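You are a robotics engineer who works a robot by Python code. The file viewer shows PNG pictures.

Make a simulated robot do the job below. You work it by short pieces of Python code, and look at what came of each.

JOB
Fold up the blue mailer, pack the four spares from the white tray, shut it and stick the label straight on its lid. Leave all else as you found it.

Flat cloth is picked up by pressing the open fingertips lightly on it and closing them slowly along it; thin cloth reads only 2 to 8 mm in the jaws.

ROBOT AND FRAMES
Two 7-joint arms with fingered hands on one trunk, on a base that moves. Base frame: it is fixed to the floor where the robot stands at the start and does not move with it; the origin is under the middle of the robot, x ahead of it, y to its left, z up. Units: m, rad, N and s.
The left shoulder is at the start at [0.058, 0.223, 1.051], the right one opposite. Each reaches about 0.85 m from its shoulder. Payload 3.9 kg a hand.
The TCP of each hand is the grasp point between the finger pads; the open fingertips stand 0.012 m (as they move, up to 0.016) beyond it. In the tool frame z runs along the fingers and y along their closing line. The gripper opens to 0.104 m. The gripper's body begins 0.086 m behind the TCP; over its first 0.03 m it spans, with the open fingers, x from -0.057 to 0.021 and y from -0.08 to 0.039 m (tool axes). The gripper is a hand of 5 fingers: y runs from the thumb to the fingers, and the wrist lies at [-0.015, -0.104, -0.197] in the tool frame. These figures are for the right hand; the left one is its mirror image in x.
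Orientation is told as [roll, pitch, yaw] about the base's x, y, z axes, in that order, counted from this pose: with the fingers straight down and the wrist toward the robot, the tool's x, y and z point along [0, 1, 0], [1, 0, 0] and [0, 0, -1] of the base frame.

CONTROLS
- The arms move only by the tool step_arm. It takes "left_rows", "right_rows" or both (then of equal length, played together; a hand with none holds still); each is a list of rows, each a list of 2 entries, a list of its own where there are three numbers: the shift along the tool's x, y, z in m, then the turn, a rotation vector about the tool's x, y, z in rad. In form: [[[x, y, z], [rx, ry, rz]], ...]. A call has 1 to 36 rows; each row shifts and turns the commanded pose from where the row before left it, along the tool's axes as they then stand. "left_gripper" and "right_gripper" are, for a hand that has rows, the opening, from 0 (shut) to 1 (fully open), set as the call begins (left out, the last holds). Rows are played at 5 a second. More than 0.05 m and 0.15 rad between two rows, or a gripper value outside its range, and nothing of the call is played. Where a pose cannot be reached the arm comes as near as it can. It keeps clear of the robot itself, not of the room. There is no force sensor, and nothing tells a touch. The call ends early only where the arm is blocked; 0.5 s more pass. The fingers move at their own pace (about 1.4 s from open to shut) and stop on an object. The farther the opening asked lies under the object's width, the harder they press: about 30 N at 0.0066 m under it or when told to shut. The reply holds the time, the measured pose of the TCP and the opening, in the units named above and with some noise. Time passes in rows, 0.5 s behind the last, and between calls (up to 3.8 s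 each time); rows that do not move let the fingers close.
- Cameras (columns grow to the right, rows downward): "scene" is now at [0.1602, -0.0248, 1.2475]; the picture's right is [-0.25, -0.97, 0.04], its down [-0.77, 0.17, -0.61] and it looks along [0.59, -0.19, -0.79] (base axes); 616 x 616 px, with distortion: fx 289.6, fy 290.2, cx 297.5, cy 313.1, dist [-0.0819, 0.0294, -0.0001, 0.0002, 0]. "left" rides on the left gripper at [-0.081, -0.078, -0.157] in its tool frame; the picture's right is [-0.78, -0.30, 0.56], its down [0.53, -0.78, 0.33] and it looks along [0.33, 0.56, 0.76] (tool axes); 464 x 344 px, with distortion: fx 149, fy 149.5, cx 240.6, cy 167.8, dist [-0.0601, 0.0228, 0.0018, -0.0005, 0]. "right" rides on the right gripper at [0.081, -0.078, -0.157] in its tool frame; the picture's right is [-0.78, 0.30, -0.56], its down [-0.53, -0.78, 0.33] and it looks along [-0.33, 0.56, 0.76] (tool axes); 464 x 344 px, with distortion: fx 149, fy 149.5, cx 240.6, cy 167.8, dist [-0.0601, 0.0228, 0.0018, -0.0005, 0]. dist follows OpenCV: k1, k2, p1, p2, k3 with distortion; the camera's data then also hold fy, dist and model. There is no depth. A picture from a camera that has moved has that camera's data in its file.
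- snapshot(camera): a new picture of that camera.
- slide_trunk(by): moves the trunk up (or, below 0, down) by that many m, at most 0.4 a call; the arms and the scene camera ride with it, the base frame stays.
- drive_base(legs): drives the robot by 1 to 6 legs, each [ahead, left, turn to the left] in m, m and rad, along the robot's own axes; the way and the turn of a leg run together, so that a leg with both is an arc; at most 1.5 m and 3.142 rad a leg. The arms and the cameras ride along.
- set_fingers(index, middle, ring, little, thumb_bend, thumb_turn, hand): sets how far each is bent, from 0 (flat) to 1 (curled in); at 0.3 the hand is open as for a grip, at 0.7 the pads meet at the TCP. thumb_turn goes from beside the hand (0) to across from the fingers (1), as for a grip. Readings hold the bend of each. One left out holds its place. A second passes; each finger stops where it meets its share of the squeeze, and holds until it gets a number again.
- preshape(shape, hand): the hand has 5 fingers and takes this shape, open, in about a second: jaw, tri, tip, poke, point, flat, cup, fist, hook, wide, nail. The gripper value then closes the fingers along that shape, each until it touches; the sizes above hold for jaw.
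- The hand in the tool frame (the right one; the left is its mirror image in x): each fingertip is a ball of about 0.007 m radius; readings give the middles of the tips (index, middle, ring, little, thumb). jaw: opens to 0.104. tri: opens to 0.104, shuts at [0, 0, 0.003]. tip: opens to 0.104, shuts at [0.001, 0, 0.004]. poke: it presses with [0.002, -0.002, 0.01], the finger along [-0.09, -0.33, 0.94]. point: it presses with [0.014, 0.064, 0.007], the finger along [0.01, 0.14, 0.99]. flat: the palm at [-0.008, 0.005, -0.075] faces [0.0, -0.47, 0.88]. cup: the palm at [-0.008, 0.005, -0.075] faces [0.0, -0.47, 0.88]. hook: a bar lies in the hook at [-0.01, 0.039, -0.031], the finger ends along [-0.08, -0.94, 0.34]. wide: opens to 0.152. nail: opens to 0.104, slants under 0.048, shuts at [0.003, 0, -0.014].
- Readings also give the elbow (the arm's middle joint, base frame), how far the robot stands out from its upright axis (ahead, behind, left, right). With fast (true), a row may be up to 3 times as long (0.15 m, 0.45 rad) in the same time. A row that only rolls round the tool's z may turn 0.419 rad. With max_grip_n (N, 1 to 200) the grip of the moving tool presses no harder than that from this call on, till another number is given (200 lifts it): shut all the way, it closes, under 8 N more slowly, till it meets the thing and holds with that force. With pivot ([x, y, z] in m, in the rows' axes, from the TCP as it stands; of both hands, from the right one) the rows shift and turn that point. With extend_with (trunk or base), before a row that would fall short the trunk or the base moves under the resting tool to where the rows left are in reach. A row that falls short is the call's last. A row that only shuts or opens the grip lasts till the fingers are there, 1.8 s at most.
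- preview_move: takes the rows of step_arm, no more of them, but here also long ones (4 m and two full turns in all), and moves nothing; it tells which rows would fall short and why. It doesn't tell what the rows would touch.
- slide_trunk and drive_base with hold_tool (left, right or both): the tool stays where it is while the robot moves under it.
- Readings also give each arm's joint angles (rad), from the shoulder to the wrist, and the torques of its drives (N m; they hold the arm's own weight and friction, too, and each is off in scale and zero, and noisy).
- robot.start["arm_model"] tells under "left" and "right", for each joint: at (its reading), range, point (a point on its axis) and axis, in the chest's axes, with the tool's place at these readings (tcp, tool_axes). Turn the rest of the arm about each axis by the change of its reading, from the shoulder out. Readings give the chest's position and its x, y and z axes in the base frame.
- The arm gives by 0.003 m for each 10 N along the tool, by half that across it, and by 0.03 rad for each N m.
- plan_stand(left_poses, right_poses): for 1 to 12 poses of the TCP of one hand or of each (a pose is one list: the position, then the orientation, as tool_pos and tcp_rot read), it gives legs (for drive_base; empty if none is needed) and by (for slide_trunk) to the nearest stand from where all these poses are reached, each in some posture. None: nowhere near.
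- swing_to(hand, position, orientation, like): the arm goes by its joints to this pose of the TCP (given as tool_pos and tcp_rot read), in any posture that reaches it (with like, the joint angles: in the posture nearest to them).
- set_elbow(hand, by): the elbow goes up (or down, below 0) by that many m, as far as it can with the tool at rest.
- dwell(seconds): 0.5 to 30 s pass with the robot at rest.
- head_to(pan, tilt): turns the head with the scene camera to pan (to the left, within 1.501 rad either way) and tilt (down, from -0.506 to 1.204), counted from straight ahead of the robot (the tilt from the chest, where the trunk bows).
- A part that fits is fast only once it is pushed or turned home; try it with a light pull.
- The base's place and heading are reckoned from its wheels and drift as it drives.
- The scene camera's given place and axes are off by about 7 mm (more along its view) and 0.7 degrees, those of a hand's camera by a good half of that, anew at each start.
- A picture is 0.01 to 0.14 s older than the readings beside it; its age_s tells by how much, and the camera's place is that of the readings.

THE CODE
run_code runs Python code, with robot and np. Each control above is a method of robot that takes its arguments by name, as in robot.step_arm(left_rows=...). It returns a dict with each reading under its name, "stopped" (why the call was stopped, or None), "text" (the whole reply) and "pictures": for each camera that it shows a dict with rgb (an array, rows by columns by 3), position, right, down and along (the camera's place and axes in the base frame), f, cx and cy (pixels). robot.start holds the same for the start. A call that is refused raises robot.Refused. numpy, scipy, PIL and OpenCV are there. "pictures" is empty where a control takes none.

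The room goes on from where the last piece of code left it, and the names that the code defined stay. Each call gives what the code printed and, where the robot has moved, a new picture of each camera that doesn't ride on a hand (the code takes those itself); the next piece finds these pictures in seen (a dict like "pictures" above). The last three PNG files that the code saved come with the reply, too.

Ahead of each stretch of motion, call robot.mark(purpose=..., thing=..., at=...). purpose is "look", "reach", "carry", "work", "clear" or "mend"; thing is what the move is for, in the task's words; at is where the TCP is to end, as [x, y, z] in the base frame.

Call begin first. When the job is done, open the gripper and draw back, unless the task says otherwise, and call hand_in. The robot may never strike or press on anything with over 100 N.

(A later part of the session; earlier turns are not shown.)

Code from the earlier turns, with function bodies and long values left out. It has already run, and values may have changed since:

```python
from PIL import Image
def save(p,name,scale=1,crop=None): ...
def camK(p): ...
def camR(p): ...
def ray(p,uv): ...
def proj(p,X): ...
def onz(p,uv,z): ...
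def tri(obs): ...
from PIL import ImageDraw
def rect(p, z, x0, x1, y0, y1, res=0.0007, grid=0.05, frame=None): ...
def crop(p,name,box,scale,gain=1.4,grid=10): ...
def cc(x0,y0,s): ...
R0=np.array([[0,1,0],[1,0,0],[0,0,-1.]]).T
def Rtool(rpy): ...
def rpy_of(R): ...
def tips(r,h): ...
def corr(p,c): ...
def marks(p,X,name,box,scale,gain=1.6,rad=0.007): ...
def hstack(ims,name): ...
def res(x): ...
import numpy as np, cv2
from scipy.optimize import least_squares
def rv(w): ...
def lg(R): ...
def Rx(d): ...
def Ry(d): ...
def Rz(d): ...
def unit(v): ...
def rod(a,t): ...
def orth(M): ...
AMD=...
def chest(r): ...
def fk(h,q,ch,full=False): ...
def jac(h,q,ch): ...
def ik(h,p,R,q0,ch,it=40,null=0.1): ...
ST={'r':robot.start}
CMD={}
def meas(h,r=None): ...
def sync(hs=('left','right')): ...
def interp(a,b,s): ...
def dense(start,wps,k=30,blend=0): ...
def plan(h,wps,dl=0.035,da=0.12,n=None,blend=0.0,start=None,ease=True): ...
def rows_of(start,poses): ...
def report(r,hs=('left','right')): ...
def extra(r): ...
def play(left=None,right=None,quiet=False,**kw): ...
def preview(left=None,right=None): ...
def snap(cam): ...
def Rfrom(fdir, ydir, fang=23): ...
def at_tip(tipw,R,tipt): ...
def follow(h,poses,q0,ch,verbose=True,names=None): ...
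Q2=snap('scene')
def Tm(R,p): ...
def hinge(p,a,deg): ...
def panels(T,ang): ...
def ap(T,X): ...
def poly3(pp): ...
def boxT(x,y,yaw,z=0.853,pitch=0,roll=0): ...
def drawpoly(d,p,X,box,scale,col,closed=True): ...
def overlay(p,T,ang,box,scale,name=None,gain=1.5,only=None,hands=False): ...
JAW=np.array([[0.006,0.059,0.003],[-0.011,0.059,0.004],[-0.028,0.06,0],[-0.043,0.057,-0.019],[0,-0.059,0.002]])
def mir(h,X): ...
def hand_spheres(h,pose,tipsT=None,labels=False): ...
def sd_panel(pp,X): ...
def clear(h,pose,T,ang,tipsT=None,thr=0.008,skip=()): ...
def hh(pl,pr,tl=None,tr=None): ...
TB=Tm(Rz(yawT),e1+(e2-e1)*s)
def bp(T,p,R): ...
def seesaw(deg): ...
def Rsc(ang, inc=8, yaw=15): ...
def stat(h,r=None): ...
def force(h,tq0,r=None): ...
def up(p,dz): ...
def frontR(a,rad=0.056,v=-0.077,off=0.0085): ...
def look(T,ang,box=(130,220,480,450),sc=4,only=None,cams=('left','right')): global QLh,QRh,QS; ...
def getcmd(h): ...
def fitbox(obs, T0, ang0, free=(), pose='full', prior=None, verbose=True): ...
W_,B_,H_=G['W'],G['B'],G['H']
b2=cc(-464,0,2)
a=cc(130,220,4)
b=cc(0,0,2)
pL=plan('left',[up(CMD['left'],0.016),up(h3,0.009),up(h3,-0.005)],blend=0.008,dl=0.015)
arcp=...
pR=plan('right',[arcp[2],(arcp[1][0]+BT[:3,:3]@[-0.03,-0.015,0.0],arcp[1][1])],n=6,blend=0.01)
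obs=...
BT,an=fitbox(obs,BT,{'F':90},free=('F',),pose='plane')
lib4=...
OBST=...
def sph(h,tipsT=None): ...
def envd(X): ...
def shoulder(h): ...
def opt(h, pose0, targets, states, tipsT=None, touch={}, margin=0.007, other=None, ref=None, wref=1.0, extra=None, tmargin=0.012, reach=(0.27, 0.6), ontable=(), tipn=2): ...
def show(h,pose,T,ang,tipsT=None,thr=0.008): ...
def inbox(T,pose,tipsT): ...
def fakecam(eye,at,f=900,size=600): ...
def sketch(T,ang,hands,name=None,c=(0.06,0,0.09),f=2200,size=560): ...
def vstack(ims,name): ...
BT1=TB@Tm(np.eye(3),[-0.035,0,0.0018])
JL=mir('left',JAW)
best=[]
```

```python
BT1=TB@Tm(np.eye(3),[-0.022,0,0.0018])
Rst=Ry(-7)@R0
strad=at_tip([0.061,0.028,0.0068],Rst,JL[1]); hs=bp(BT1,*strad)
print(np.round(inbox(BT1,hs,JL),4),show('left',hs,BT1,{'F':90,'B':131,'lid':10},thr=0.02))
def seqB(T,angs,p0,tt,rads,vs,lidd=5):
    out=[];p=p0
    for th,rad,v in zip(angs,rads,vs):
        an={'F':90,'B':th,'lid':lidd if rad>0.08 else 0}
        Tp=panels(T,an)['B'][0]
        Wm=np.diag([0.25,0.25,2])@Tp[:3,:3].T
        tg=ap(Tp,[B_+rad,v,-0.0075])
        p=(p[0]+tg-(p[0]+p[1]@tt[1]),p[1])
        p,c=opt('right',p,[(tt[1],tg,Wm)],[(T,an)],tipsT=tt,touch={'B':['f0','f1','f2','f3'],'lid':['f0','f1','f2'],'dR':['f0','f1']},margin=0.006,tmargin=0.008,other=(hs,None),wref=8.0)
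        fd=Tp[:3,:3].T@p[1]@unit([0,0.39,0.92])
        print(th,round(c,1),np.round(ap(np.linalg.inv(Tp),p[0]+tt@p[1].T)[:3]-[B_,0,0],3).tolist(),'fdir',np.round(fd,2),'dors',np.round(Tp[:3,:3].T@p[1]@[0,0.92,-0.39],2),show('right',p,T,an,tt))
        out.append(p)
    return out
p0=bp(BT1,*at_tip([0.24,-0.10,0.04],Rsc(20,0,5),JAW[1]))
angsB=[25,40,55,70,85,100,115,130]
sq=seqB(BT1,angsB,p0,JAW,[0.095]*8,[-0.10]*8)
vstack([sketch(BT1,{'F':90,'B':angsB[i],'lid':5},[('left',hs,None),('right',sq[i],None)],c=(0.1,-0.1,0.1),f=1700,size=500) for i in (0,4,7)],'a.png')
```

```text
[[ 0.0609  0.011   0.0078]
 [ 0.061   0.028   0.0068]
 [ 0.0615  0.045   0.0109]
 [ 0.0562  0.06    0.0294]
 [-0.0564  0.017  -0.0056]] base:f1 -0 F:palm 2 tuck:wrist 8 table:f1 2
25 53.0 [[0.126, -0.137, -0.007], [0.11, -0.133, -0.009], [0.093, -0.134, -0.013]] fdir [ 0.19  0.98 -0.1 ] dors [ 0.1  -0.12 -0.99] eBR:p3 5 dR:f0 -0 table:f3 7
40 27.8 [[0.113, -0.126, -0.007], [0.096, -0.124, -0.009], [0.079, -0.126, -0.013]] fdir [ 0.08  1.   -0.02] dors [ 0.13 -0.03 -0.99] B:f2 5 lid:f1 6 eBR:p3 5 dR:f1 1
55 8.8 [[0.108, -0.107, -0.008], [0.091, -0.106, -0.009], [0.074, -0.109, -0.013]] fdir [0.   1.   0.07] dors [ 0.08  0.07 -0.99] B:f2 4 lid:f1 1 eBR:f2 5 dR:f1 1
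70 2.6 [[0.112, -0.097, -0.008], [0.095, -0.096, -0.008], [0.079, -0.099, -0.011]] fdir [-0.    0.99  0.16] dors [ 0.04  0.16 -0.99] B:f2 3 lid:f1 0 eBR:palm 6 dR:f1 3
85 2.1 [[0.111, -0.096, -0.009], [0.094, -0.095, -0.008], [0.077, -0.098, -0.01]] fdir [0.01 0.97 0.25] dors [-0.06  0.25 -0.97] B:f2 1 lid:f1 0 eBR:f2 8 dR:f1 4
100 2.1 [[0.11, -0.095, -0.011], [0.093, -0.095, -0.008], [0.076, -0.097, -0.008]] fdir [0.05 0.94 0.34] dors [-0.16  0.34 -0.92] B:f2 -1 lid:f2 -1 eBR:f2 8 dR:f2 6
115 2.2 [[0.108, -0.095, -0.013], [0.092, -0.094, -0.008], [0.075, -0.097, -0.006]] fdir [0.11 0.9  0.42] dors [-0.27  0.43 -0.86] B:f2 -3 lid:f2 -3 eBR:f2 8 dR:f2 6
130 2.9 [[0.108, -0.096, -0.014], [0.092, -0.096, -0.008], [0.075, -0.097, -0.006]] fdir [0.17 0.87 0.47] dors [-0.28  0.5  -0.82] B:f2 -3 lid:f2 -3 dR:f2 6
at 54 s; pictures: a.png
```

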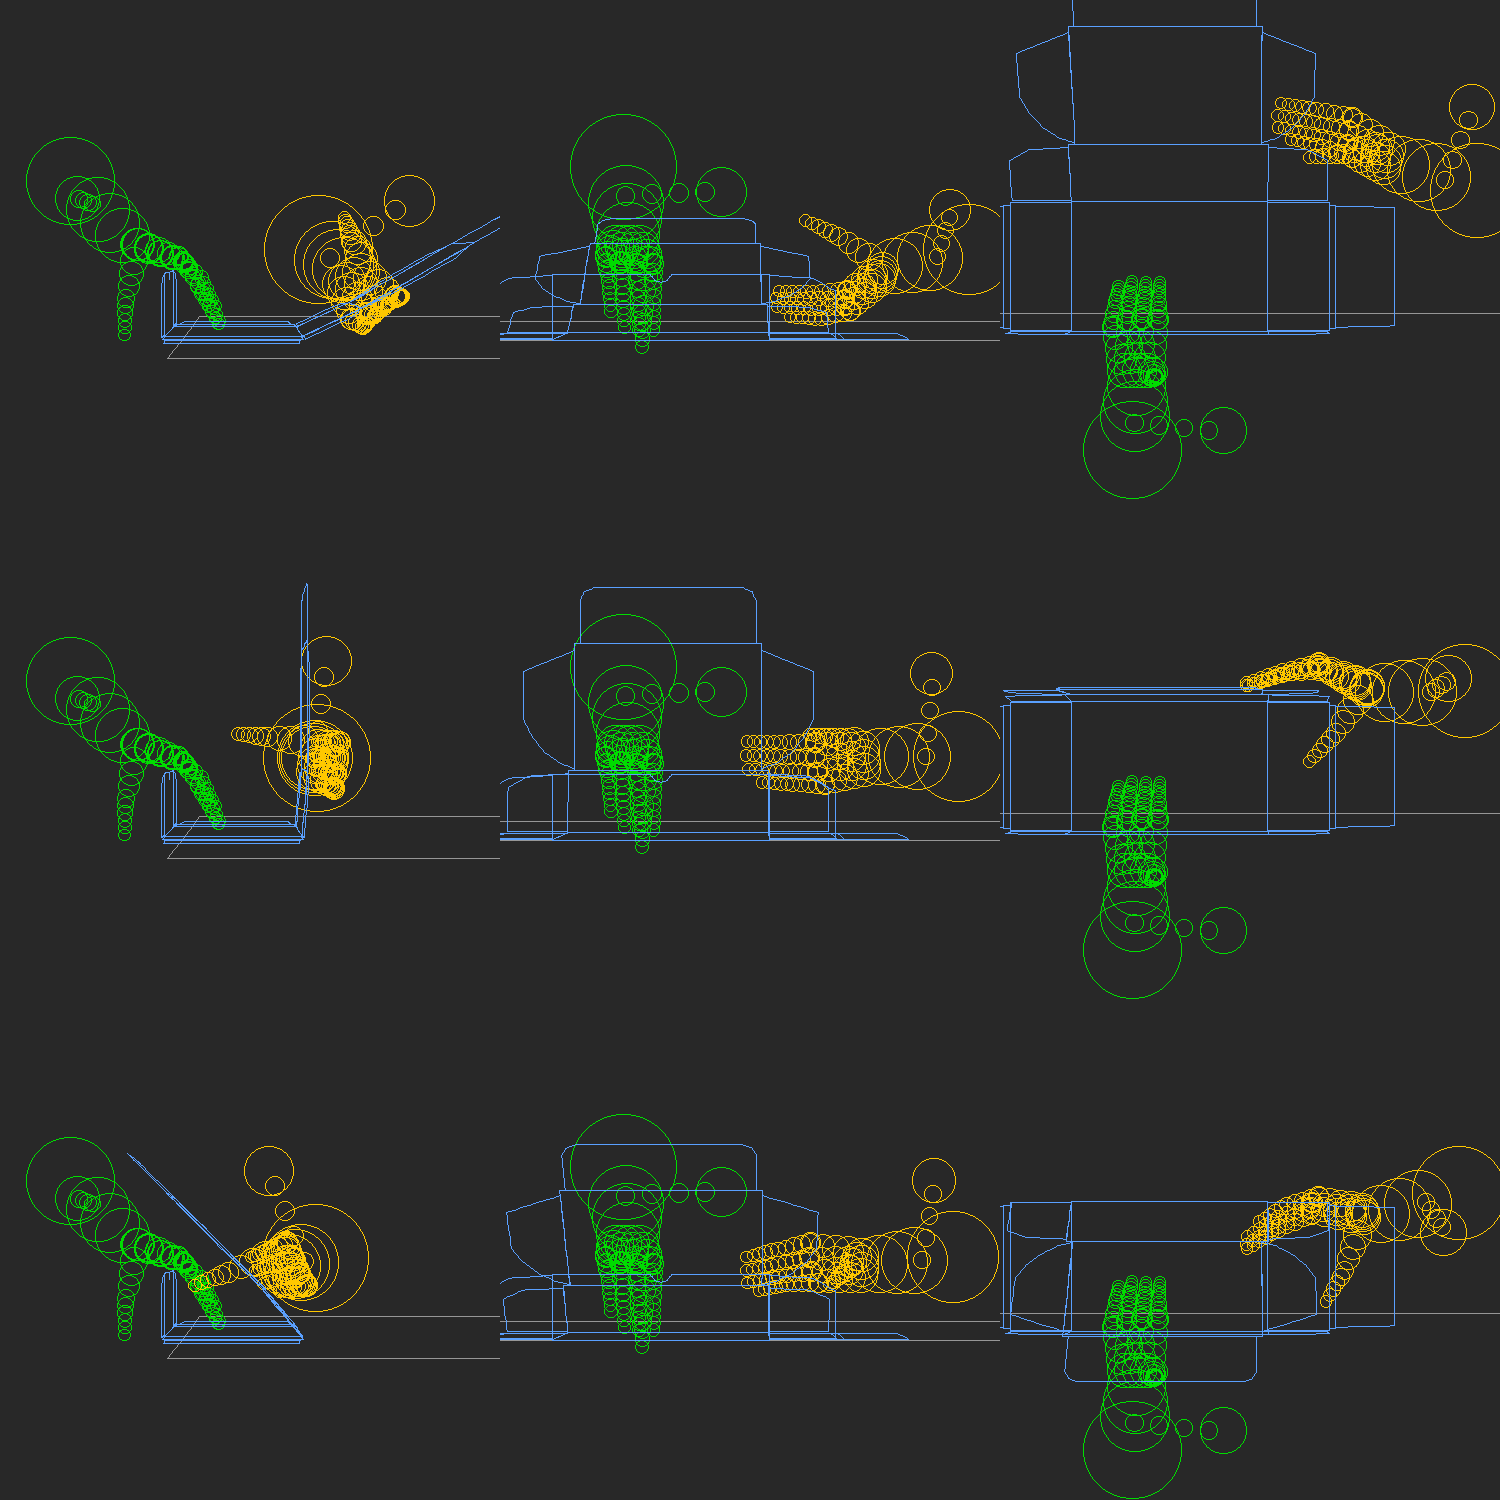

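```python
pinchB=(np.array([-0.0012,0.022,0.036]),R0.copy())
pn=bp(BT,*pinchB)
cL=CMD['left']
pL=plan('left',[up(cL,0.05),(up(pn,0.085)[0]+BT[:3,:3]@[0.03,0,0],interp(cL,pn,0.8)[1]),up(pn,0.06),pn],blend=0.02,dl=0.03)
for i,p in enumerate(pL): print(i,show('left',p,BT,{'F':90},thr=0.006),end=' | ')
print()
insB=at_tip([0.262,-0.128,0.019],Rfrom(Rz(-8)@Rx(-6)@np.array([0,1,0.]),[0,0,-1]),JAW[1])
waitB=(insB[0]+[0.0,-0.095,0.012],insB[1])
wR=bp(BT1,*waitB);cR=CMD['right']
pR=plan('right',[(cR[0]+BT[:3,:3]@[0.0,-0.13,0.0],interp(cR,wR,0.4)[1]),(cR[0]+BT[:3,:3]@[0.06,-0.17,0.01],interp(cR,wR,0.7)[1]),up(wR,0.03)],blend=0.04)
for i,p in enumerate(pR): print(i,show('right',p,BT,{'F':90},thr=0.02),round(float((envd(np.array([s[0] for s in hand_spheres('right',p)]))[1]-sph('right')[1]).min()),3),end=' | ')
print(len(pL),len(pR))
# lifted state
def lifted(h_=0.12,al=15.):
    return BT1@Tm(Ry(al),[0,0,h_]),{'F':90+al,'B':-1,'lid':1.5,'tuck':2}
TL_,aL=lifted()
print('far edge',poly3(panels(TL_,aL)['tuck'])[3])
liftL=bp(BT1,pinchB[0]+[0,0,0.12],Ry(-14)@pinchB[1])
print('wait',show('right',up(wR,0.03),TL_,aL,thr=0.03),'ins',show('right',bp(BT1,*insB),TL_,aL,thr=0.03))
r=preview(left=pL+plan('left',[liftL],start=pn)+[bp(BT1,*pinchB),hs],right=pR+[bp(BT1,*insB)]+sq)
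```

```text
0  | 1  | 2  | 3  | 4  | 5  | 6  | 7  | 8  | 9  | 10  | 11  | 12  | 13  | 14  | 
0  0.226 | 1  0.219 | 2  0.211 | 3  0.192 | 4  0.164 | 5  0.131 | 6  0.099 | 7  0.069 | 8  0.043 | 9  0.03 | 10  0.03 | 11  0.031 | 12  0.031 | 15 13
far edge [ 0.8936 -0.216   0.8577]
wait  ins lid:f0 22 eBR:palm 28 dR:f0 14 table:f3 9
right hand would fall short: row 12, 13, 14, 15 (row 12: the arm is stretched; short by 0.016 m and 0.017 rad; another posture of the arm reaches the last pose; with extend_with the robot looks for a place from which the rows are in reach)
left fingertips at the last pose, as now bent (base frame): [[0.5, -0.167, 0.861], [0.499, -0.15, 0.86], [0.497, -0.133, 0.864], [0.49, -0.119, 0.882], [0.387, -0.177, 0.848]]
right fingertips at the last pose, as now bent (base frame): [[0.555, -0.27, 0.945], [0.561, -0.267, 0.929], [0.571, -0.268, 0.914], [0.591, -0.278, 0.905], [0.506, -0.371, 0.914]]
at 56 s; pictures: scene
```

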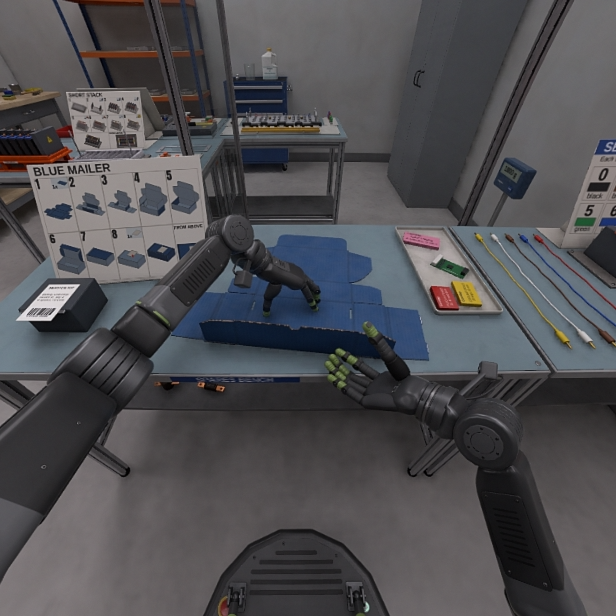

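```python
robot.mark(purpose="reach", thing="lid of the blue mailer", at=wR[0].tolist())
r=robot.drive_base(legs=[[0.04,0,0]],hold_tool='both'); ST['r']=r; report(r); extra(r); print(r['robot x, y, heading'],r['chest position'])
for h in ('left','right'):
    c,e=getcmd(h);print(h,e,'ctrl-CMD',np.round((c[0]-CMD[h][0])*1000,1),lg(c[1]@CMD[h][1].T)); CMD[h]=c
look(BT,{'F':90},box=(110,220,490,480))
```

```text
left pos [ 0.6288 -0.149   0.863 ] err mm [-1.4 -1.4  5. ] rot err [-0.01  -0.007 -0.002] w 0.0957 q [1.112, 0.236, -0.824, 1.183, 1.295, -1.36, -0.757]
right pos [ 0.4696 -0.2785  0.958 ] err mm [ 0.5  1.  -0.5] rot err [ 0.002  0.    -0.001] w 0.1027 q [-0.18, 0.295, -0.04, 2.466, 0.92, -0.991, 2.651]
[0.0704, -0.2371, 0.142] [0.0621, -0.2403, 1.14]
left 0.0012604277580748058 ctrl-CMD [ 0.7 -1.   4.2] [-0.0107 -0.0068 -0.0018]
right 0.0008612245594408763 ctrl-CMD [-0.2  1.  -0.1] [0.0003 0.0009 0.0012]
at 58 s; pictures: scene, a.png, b.png
```

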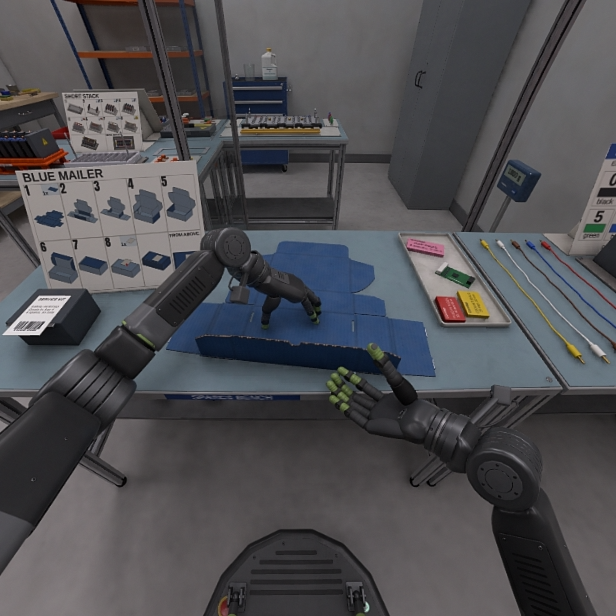

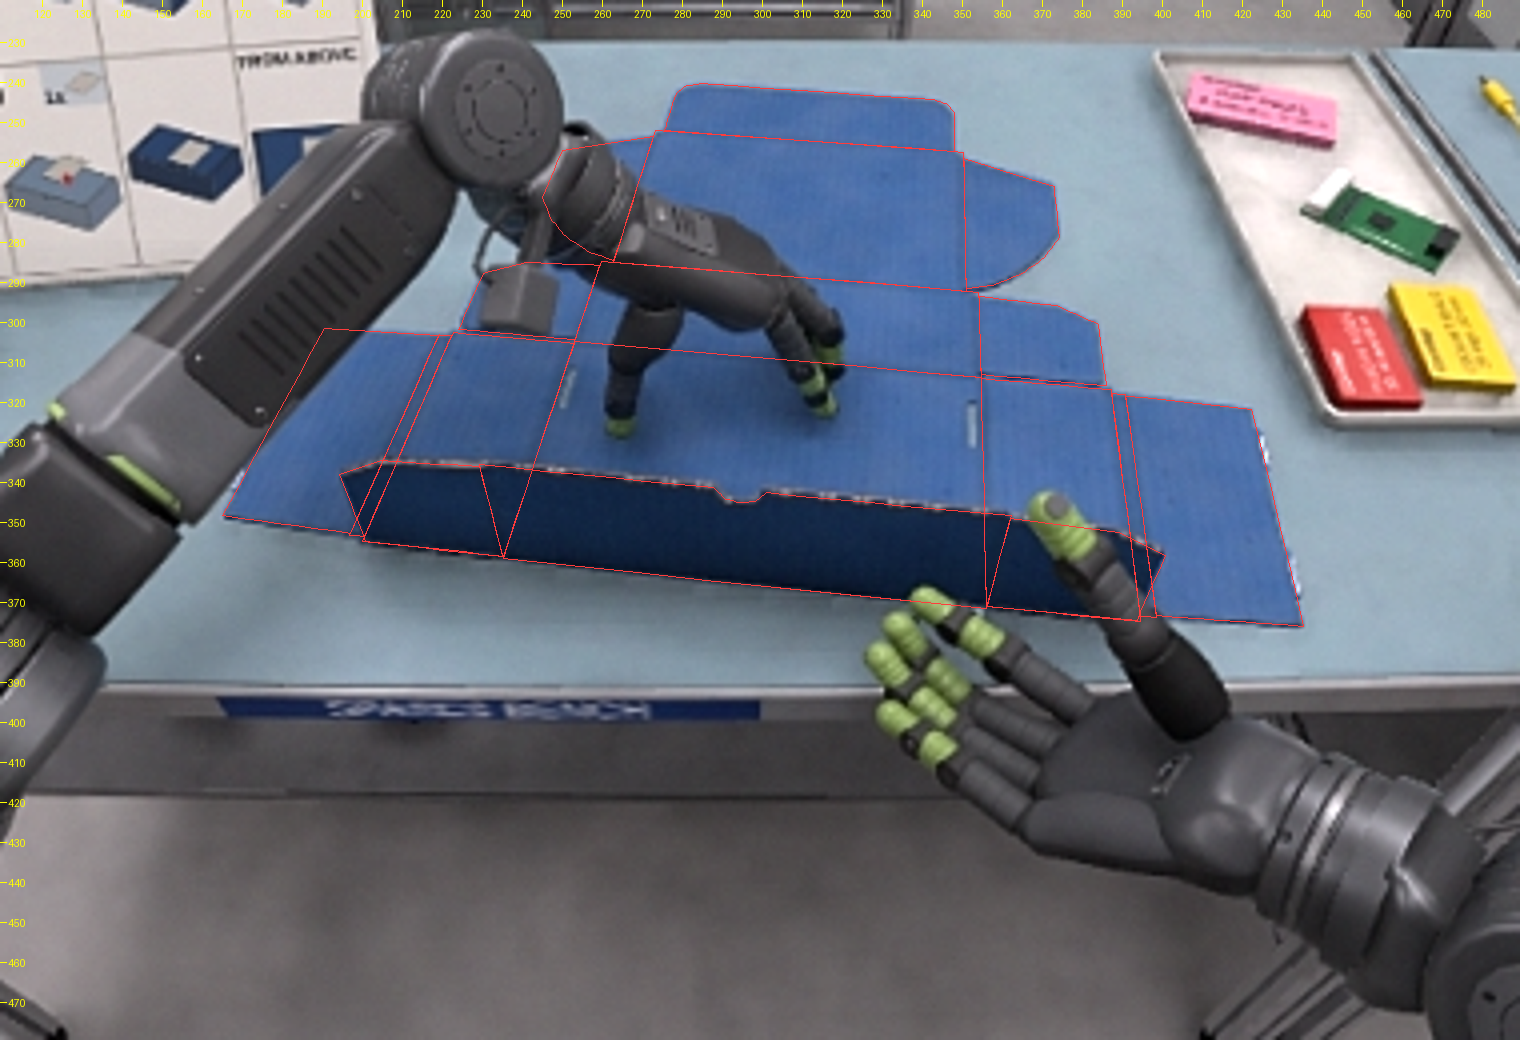

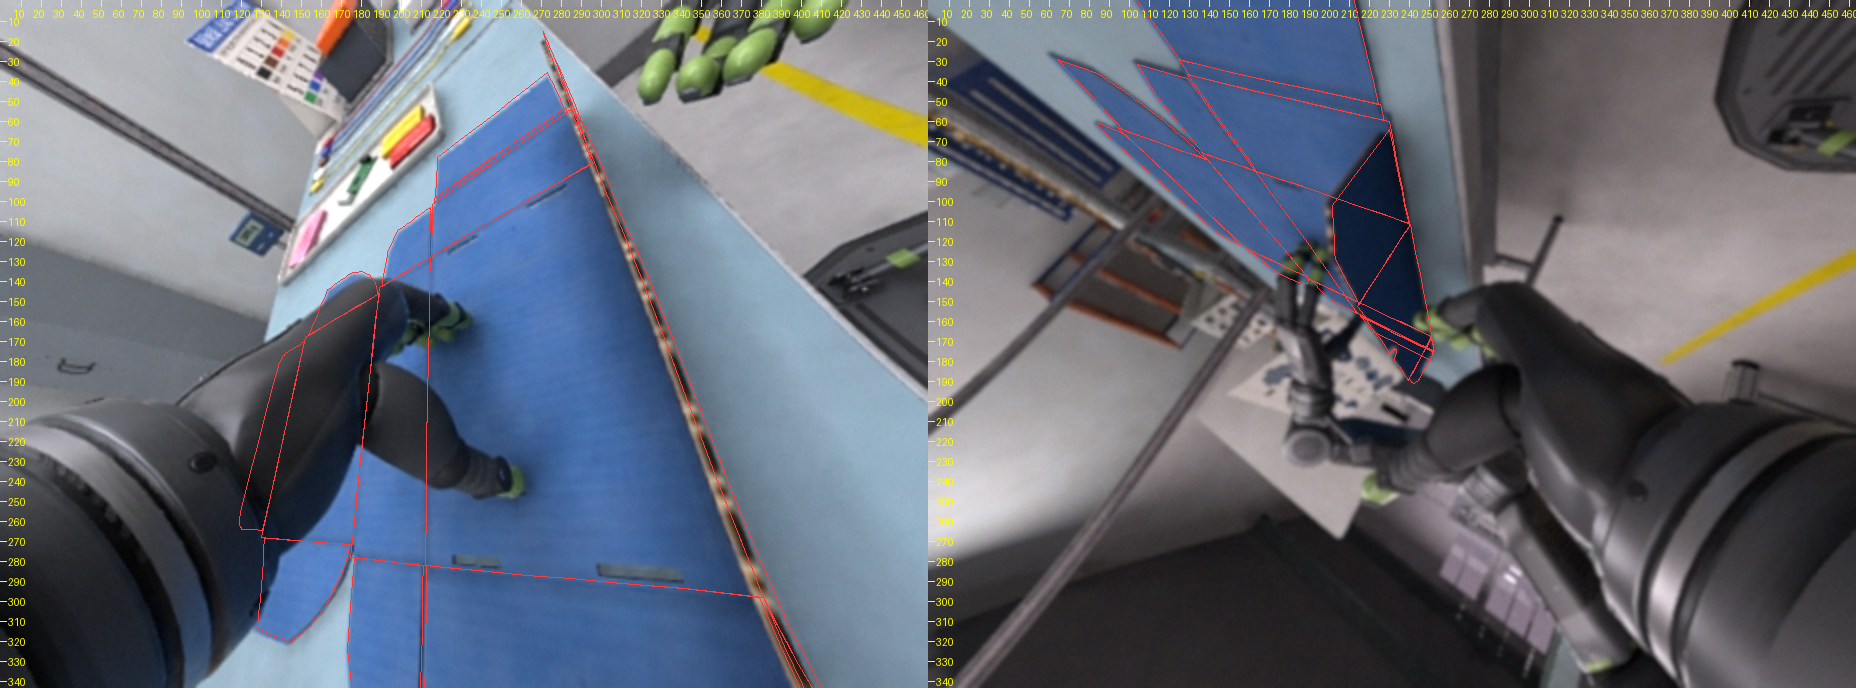

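```python
cL=CMD['left'];cR=CMD['right']
pL=plan('left',[up(cL,0.05),(up(pn,0.085)[0]+BT[:3,:3]@[0.03,0,0],interp(cL,pn,0.8)[1]),up(pn,0.06),pn],blend=0.02,dl=0.03)
insB=at_tip([0.262,-0.128,0.019],Rfrom(Rz(-12)@Rx(-6)@np.array([0,1,0.]),[0,0,-1]),JAW[1])
waitB=(insB[0]+[-0.005,-0.095,0.012],insB[1]);wR=bp(BT1,*waitB)
pR=plan('right',[(cR[0]+BT[:3,:3]@[0.0,-0.13,0.0],interp(cR,wR,0.4)[1]),(cR[0]+BT[:3,:3]@[0.06,-0.17,0.01],interp(cR,wR,0.7)[1]),up(wR,0.03)],blend=0.04,n=len(pL))
print('wait',show('right',up(wR,0.03),TL_,aL,thr=0.04),'ins',show('right',bp(BT1,*insB),TL_,aL,thr=0.03))
for s in np.linspace(0,1,6):
    Ti=Tm(interp((BT[:3,3],BT[:3,:3]),(TL_[:3,3],TL_[:3,:3]),s)[1],BT[:3,3]*(1-s)+TL_[:3,3]*s);print(s,show('right',up(wR,0.03),Ti,aL,thr=0.03))
def armclear(h,q,T,ang):
    P=fk(h,q,chest(ST['r']),True)[2];X=np.array([P[3]*(1-s)+P[5]*s for s in np.linspace(0,1,12)])
    return {k:round(float((sd_panel(pp,X)-0.05).min())*1000) for k,pp in panels(T,ang).items() if (sd_panel(pp,X)-0.05).min()<0.04},round(float((envd(X)[0]-0.05).min())*1000)
qs=follow('right',[pR[7],pR[-1],bp(BT1,*insB)]+sq,ST['r']['right_joint angles'],chest(ST['r']))
print(armclear('right',qs[2],TL_,aL),[armclear('right',q,BT1,{'F':90,'B':t}) for q,t in zip(qs[3:],angsB)])
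r=preview(left=pL+plan('left',[liftL],start=pn)+[bp(BT1,*pinchB),hs],right=pR+[bp(BT1,*insB)]+sq)
```

```text
wait eBR:f2 35 ins lid:f0 23 eBR:palm 24 dR:f0 15 table:f3 9
0.0 
0.2 
0.4 eBR:f2 28
0.6000000000000001 eBR:f2 20
0.8 eBR:f2 23
1.0 
0 [ 0.18  0.76  0.19  1.76  1.9  -1.39  2.05] worst 0.0 elbow [ 0.21 -0.67  0.91] wrist [ 0.49 -0.65  1.01]
1 [ 1.09  0.52 -0.33  0.65  1.77 -1.61  1.64] worst 0.0 elbow [ 0.4  -0.57  1.  ] wrist [ 0.71 -0.61  1.01]
2 [ 0.97  0.4  -0.37  0.81  1.74 -1.43  1.7 ] worst 0.0 elbow [ 0.4  -0.54  0.96] wrist [ 0.7  -0.52  0.97]
3 [ 0.79  0.42 -0.24  1.05  1.77 -1.29  1.23] worst 0.0 elbow [ 0.36 -0.55  0.93] wrist [ 0.66 -0.53  0.95]
4 [ 0.76  0.4  -0.18  1.05  1.84 -1.39  0.91] worst 0.0 elbow [ 0.35 -0.55  0.92] wrist [ 0.66 -0.53  0.94]
5 [ 0.77  0.37 -0.18  1.05  1.88 -1.47  0.69] worst 0.0 elbow [ 0.36 -0.54  0.92] wrist [ 0.66 -0.52  0.94]
6 [ 0.77  0.35 -0.16  1.05  1.92 -1.54  0.47] worst 0.0 elbow [ 0.36 -0.53  0.92] wrist [ 0.66 -0.51  0.95]
7 [ 0.77  0.36 -0.16  1.05  1.96 -1.62  0.3 ] worst 0.0 elbow [ 0.36 -0.54  0.92] wrist [ 0.66 -0.51  0.95]
8 [ 0.77  0.37 -0.19  1.05  1.99 -1.7   0.15] worst 0.0 elbow [ 0.36 -0.54  0.92] wrist [ 0.66 -0.51  0.95]
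9 [ 0.78  0.39 -0.25  1.05  2.02 -1.76  0.  ] worst 0.0 elbow [ 0.36 -0.54  0.92] wrist [ 0.66 -0.51  0.95]
10 [ 0.77  0.42 -0.3   1.07  2.02 -1.8  -0.23] worst 0.0 elbow [ 0.36 -0.55  0.92] wrist [ 0.66 -0.51  0.94]
({'iR': 22}, 65) [({}, 39), ({}, 31), ({}, 30), ({}, 29), ({}, 29), ({}, 30), ({}, 32), ({}, 33)]
every row is in reach
left fingertips at the last pose, as now bent (base frame): [[0.5, -0.167, 0.861], [0.499, -0.15, 0.86], [0.497, -0.133, 0.864], [0.49, -0.119, 0.883], [0.388, -0.177, 0.848]]
right fingertips at the last pose, as now bent (base frame): [[0.555, -0.27, 0.944], [0.561, -0.267, 0.929], [0.57, -0.268, 0.914], [0.59, -0.278, 0.905], [0.505, -0.372, 0.913]]
at 60 s; pictures: scene
```

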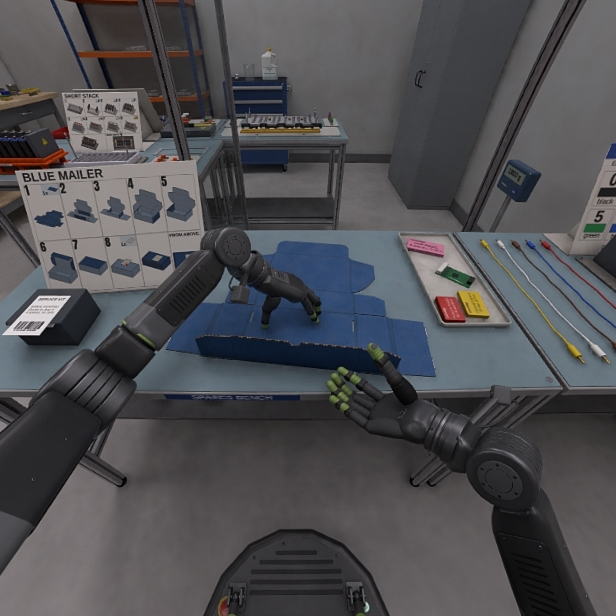

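```python
robot.mark(purpose="reach", thing="front wall of the blue mailer", at=pn[0].tolist())
r=play(left=pL,right=pR,left_gripper=0.4)
print(inbox(BT,meas('left'),r['left_fingertips']))
r=play(left=[pn],left_gripper=0.0,max_grip_n=20); stat('left')
print(inbox(BT,meas('left'),r['left_fingertips']))
look(BT,{'F':90},box=(110,220,490,480),only=('F','base','iR','dR'))
```

```text
left pos [ 0.5216 -0.1534  0.8904] err mm [0.5 0.3 1.1] rot err [ 0.001 -0.002 -0.004] w 0.0391 q [1.002, 0.346, -1.042, 2.021, 0.471, -1.773, 1.052]
right pos [ 0.7352 -0.3948  0.969 ] err mm [-1.4 -0.9 -0.6] rot err [ 0.006 -0.003  0.001] w 0.1027 q [1.049, 0.52, -0.281, 0.723, 1.751, -1.613, 1.676]
[[ 0.0266  0.0164  0.0336]
 [ 0.0275  0.0326  0.0327]
 [ 0.0284  0.0491  0.037 ]
 [ 0.0292  0.0654  0.0493]
 [-0.0299  0.0218  0.0344]]
left pos [ 0.5218 -0.1536  0.8906] err mm [0.7 0.1 1.3] rot err [ 0.001 -0.002 -0.006] w 0.0001 q [1.002, 0.346, -1.042, 2.021, 0.471, -1.773, 1.052]
left err [0.7 0.1 1.3] tips z [0.8776 0.881  0.8821 0.8956 0.8785] bend [0.69, 0.7, 0.7, 0.71, 0.7, 1.0] tq [12.26, -0.5, 5.64, 2.66, -0.29, 0.0, 0.07]
[[ 0.0042  0.0159  0.0313]
 [ 0.0053  0.0329  0.0347]
 [ 0.0038  0.0501  0.0358]
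 [ 0.004   0.0642  0.0493]
 [-0.0089  0.0224  0.0322]]
at 66 s; pictures: scene, a.png, b.png
```

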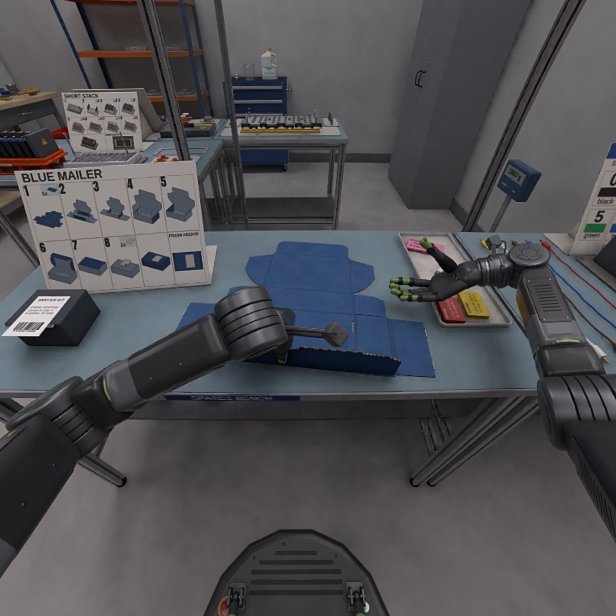

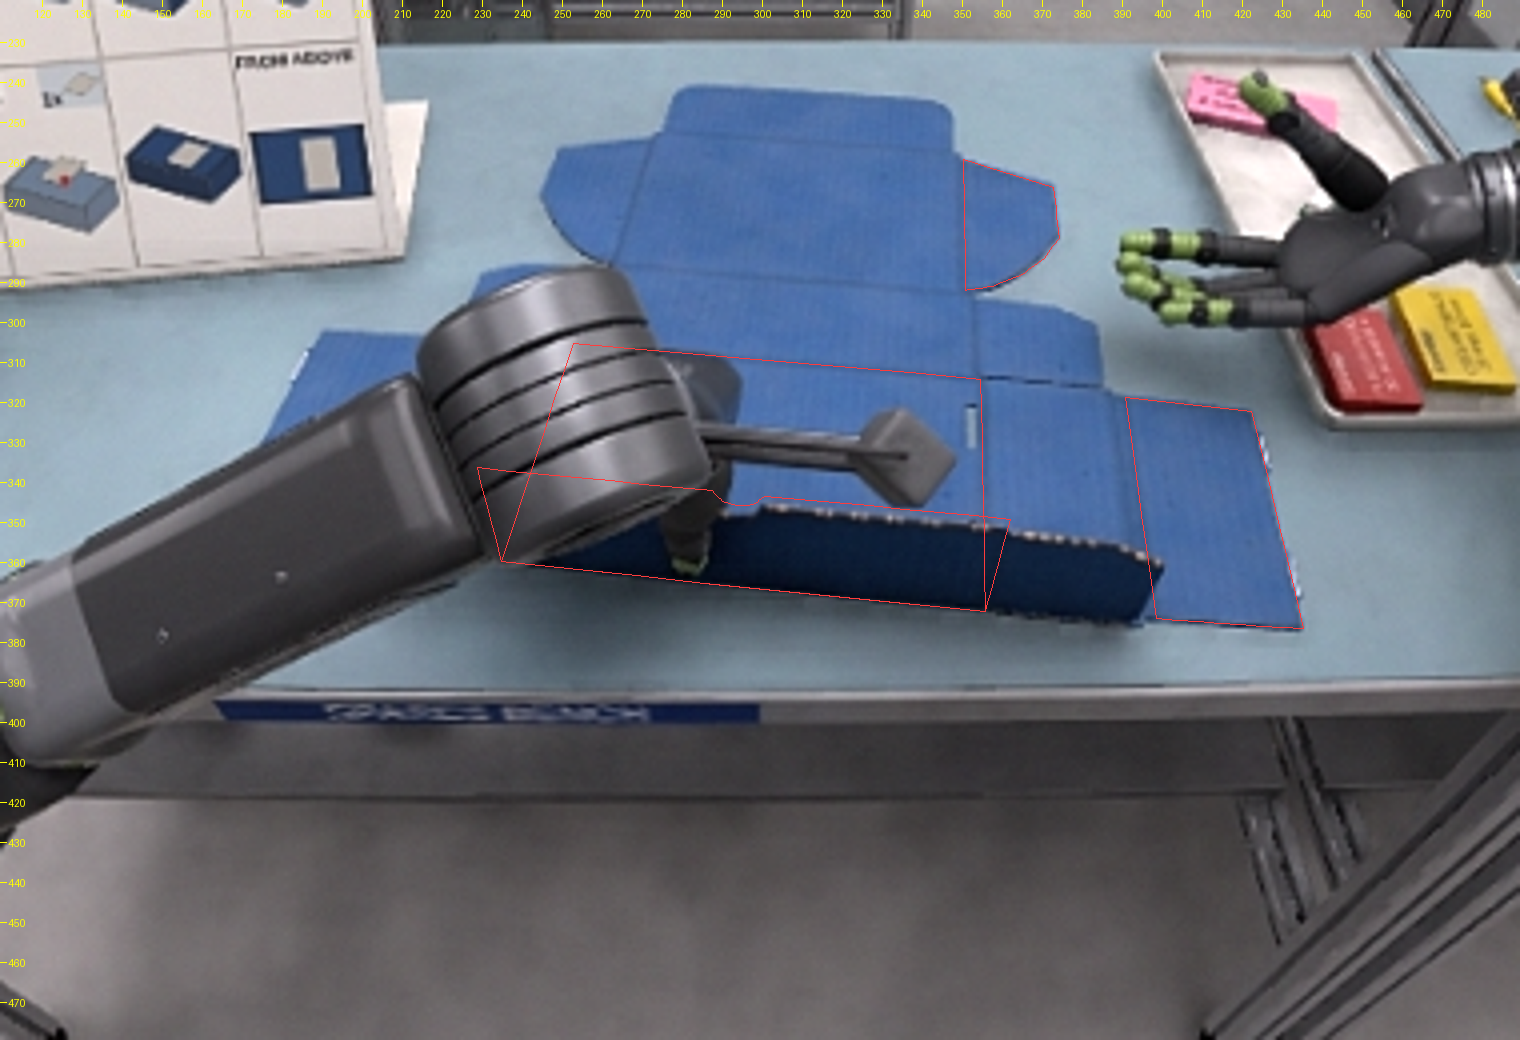

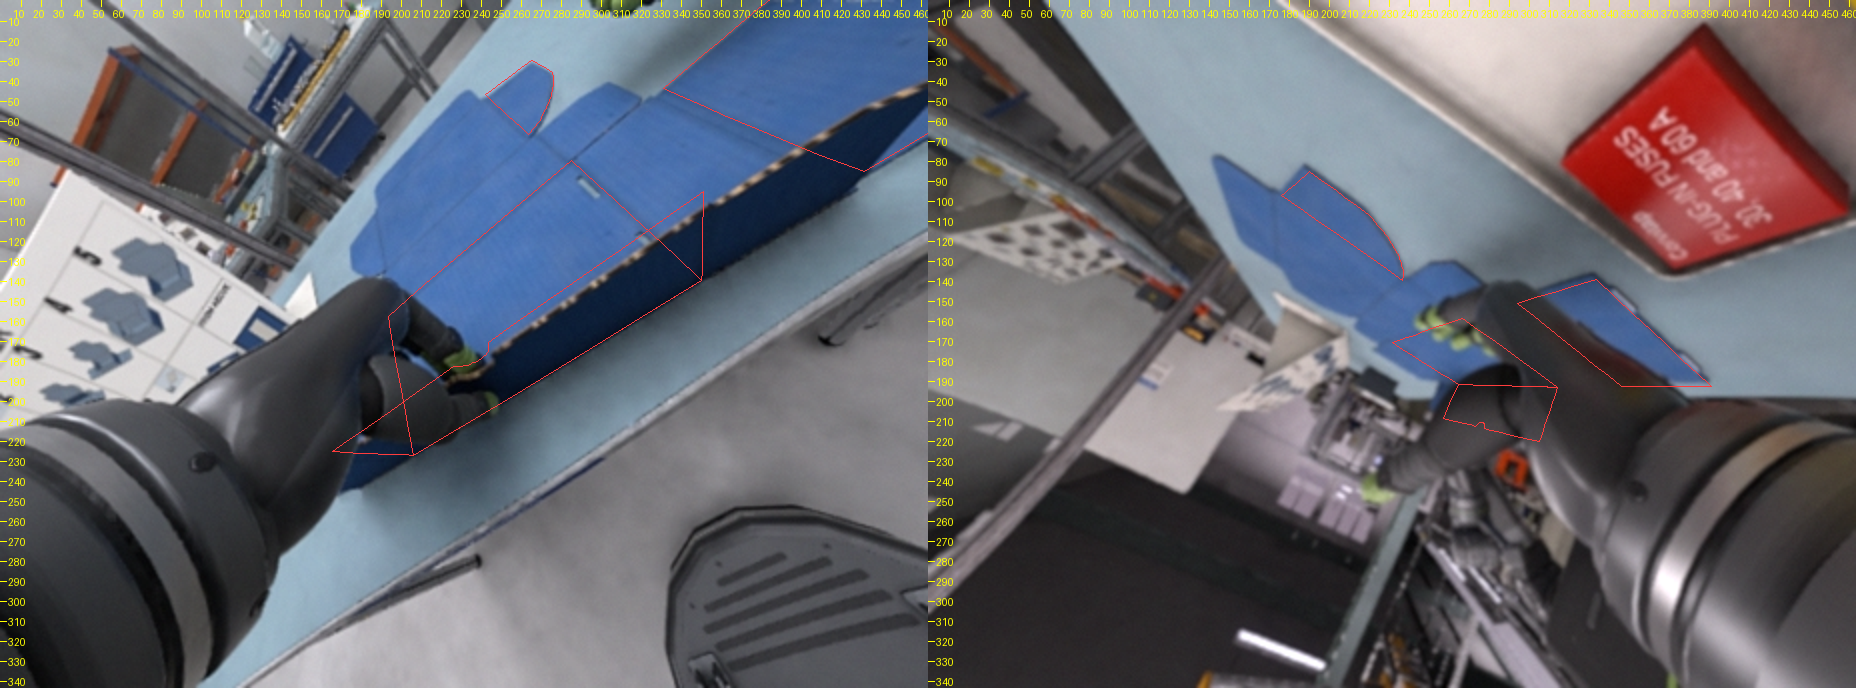

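```python
pL=plan('left',[up(pn,0.02),liftL],blend=0.02,dl=0.02)
robot.mark(purpose="work", thing="lift the front of the blue mailer blank to get under the lid", at=liftL[0].tolist())
r=play(left=pL); stat('left'); print(r['left_fingertips'])
look(TL_,aL,box=(60,150,520,480),sc=3)
```

```text
left pos [ 0.4402 -0.1634  1.0089] err mm [ 2.1  1.  -0.4] rot err [-0.001  0.003  0.002] w 0.0001 q [1.639, 0.34, -1.405, 2.391, 0.827, -2.016, 1.801]
left err [ 2.1  1.  -0.4] tips z [0.999  1.0002 1.0017 1.0142 0.9975] bend [0.67, 0.71, 0.71, 0.72, 0.7, 1.0] tq [11.34, 0.94, 6.38, -1.01, -0.8, -0.42, -0.01]
[[-0.0047, 0.007, 0.0047], [0.0107, 0.0049, 0.0029], [0.0273, 0.0013, 0.0005], [0.0431, 0.0015, -0.0123], [0.0006, -0.0059, 0.0031]]
at 68 s; pictures: scene, a.png, b.png
```

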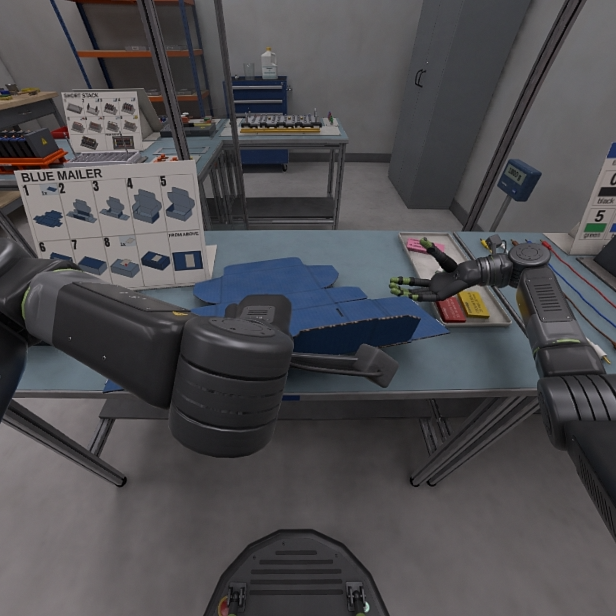

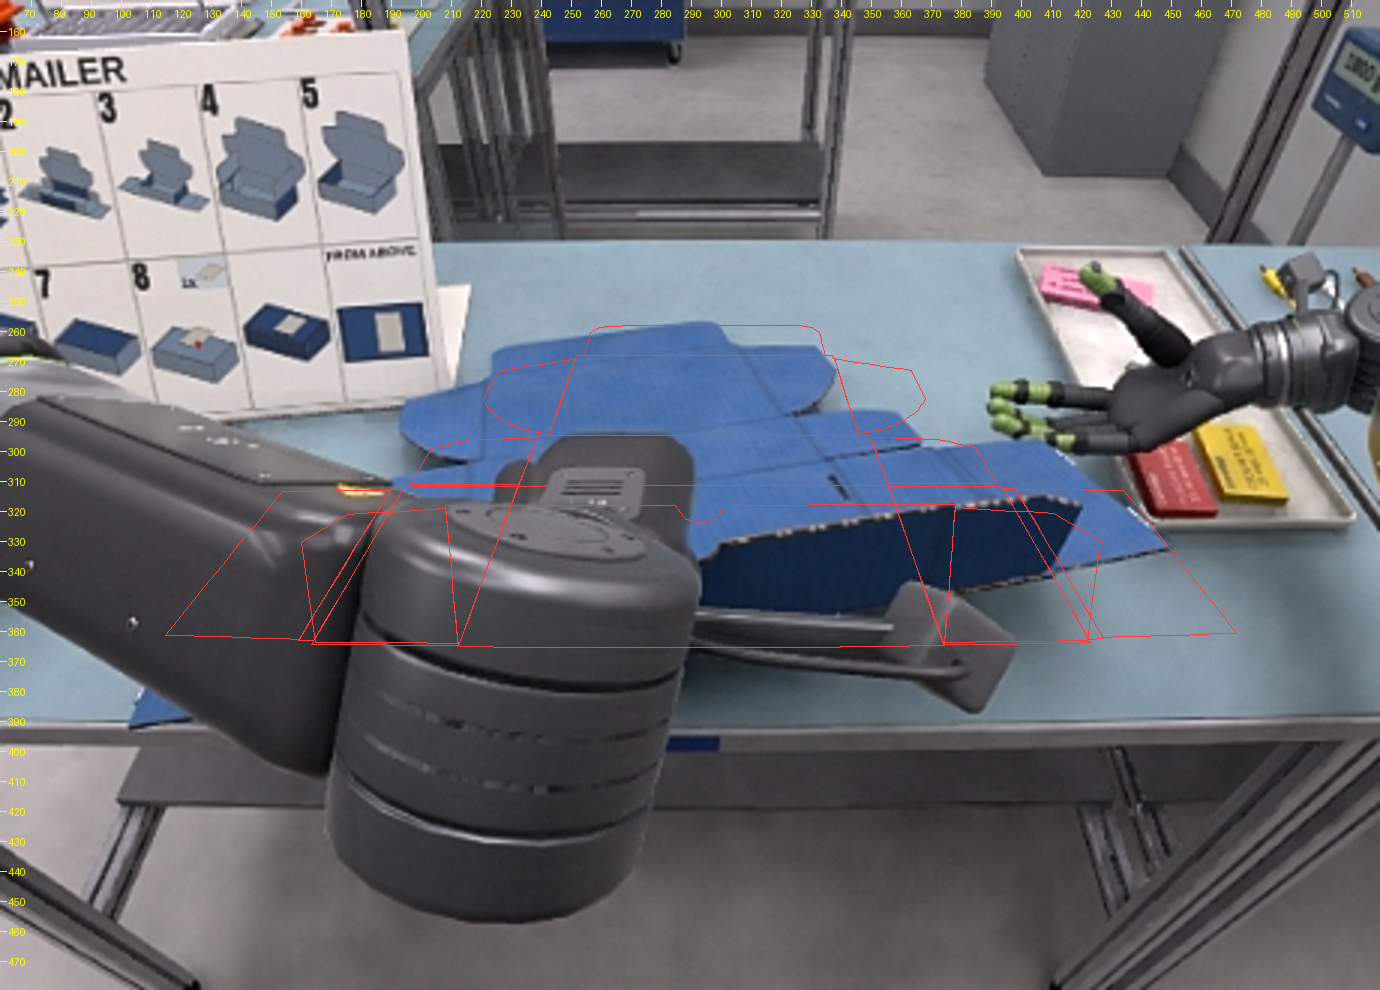

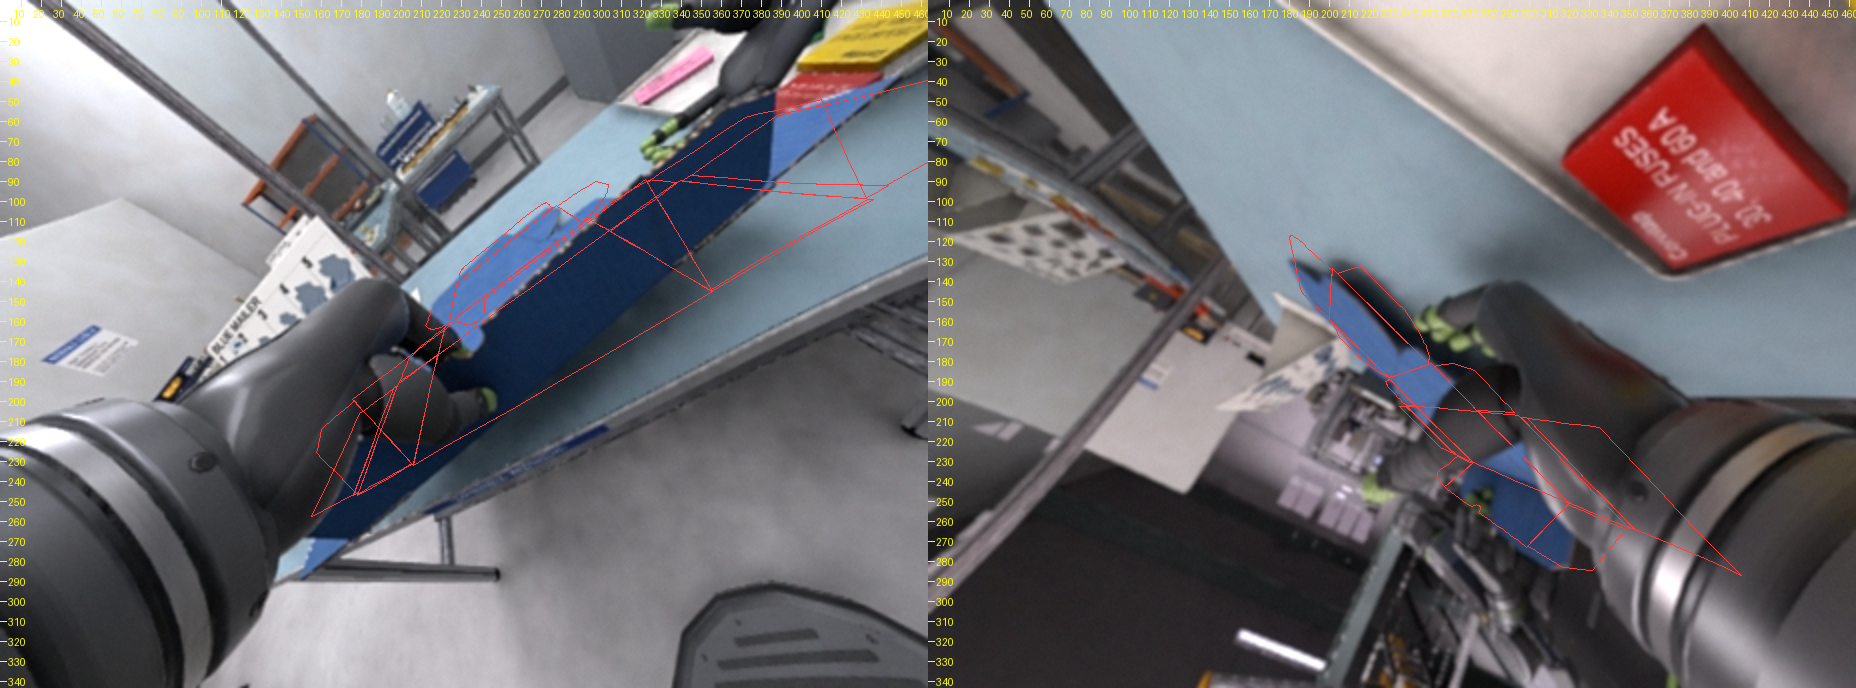

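```python
a=cc(60,150,3)
obs=[(QS,'iR',(0.007,-0.2775),a(1170,549)),(QS,'iR',(0.153,-0.2775),a(1047,440)),(QS,'iL',(0.007,0.2775),a(129,728)),(QS,'base',(0.121,-0.117),a(838,487)),(QS,'dR',(0.356,-0.1765),a(820,346)),(QS,'dR',(0.299,-0.1765),a(835,376)),(QS,'dL',(0.356,0.1765),a(402,401)),(QS,'dL',(0.299,0.1765),a(402,432)),(QS,'eBR',(B_+0.055,-0.1945),a(899,411)),
(QS,'tuck',(0.39,-0.107),a(730,343)),(QS,'tuck',(0.39,0.107),a(490,378)),(QS,'eFR',(-0.055,-0.1945),a(1081,504)),(QS,'eFR',(-0.002,-0.1945),a(1056,568)),(QS,'F',(-H_,-0.012),a(722,545)),
(QLh,'eFR',(-0.055,-0.1945),b(775,91)),(QLh,'eFR',(-0.002,-0.1945),b(771,180)),(QLh,'iR',(0.007,-0.2775),b(885,82)),(QLh,'iL',(0.007,0.2775),b(302,578)),(QLh,'dR',(0.356,-0.1765),b(556,205)),
(QRh,'eFR',(-0.055,-0.1945),b2(1568,567))][:-1]
T,an=fitbox(obs,TL_@Tm(Rz(10),[0,0,0]),aL,free=('F','B','lid','sR','sL'))
P=panels(T,an)
for k in ('dR','dL','eBR','tuck','iR','iL','lid'): print(k,np.round(ap(np.linalg.inv(TB),poly3(P[k])),3).tolist())
print(inbox(P['F'][0],meas('left'),ST['r']['left_fingertips']))
overlay(QS,T,an,(60,150,520,480),3,'a.png');hstack([overlay(q,T,an,(0,0,464,344),2) for q in (QLh,QRh)],'b.png')
print('card corner',ap(np.linalg.inv(TB),onz(Q2,(213.3,274.7),0.852)),ap(np.linalg.inv(TB),onz(Q2,(218,238.5),0.852)))
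```

```text
pos [ 0.4495 -0.1835  0.9735] rpy [-0.  15.9 20. ] {'F': np.float64(69.1), 'B': np.float64(-0.6), 'lid': np.float64(2.3), 'sR': np.float64(-3.0), 'sL': np.float64(-0.7)} res [ 0.1  0.1 -2.8  0.  -0.  -0.2  0.8 -0.5 -1.3  0.3  0.8 -1.3  1.6  0.6 -0.7  0.5 -0.7  0.1  0.3  0.   0.4 -1.   1.3  0.5 -1.7 -0.3  1.4 -0.2 -0.4  0.1 -3.4
  0.6  4.9 -0.1  0.1  0.2 -5.   1.3]
dR [[0.233, -0.061, 0.056], [0.242, -0.077, 0.055], [0.26, -0.093, 0.051], [0.28, -0.103, 0.047], [0.304, -0.11, 0.041], [0.358, -0.098, 0.027], [0.369, -0.031, 0.021]]
dL [[0.185, 0.161, 0.056], [0.187, 0.179, 0.055], [0.196, 0.201, 0.051], [0.21, 0.219, 0.047], [0.229, 0.235, 0.041], [0.283, 0.247, 0.027], [0.321, 0.19, 0.021]]
eBR [[0.164, -0.084, 0.078], [0.179, -0.156, 0.078], [0.229, -0.145, 0.063], [0.237, -0.118, 0.059], [0.229, -0.07, 0.058]]
tuck [[0.376, -0.023, 0.019], [0.425, -0.013, 0.008], [0.435, -0.005, 0.006], [0.437, 0.006, 0.004], [0.399, 0.184, 0.004], [0.392, 0.194, 0.005], [0.38, 0.197, 0.008], [0.33, 0.186, 0.019]]
iR [[0.032, -0.198, 0.117], [0.049, -0.269, 0.112], [0.186, -0.239, 0.072], [0.173, -0.167, 0.075]]
iL [[-0.054, 0.203, 0.119], [-0.067, 0.274, 0.118], [0.07, 0.304, 0.078], [0.087, 0.233, 0.078]]
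lid [[0.231, -0.061, 0.057], [0.377, -0.03, 0.019], [0.329, 0.192, 0.019], [0.183, 0.16, 0.056]]
[[-0.032   0.0157  0.0077]
 [-0.0331  0.0313  0.0086]
 [-0.0346  0.0484  0.0083]
 [-0.047   0.0645  0.0099]
 [-0.0315  0.0236 -0.0039]]
card corner [0.3155 0.22   0.0005] [0.5026 0.2435 0.0005]
at 68 s; pictures: a.png, b.png
```

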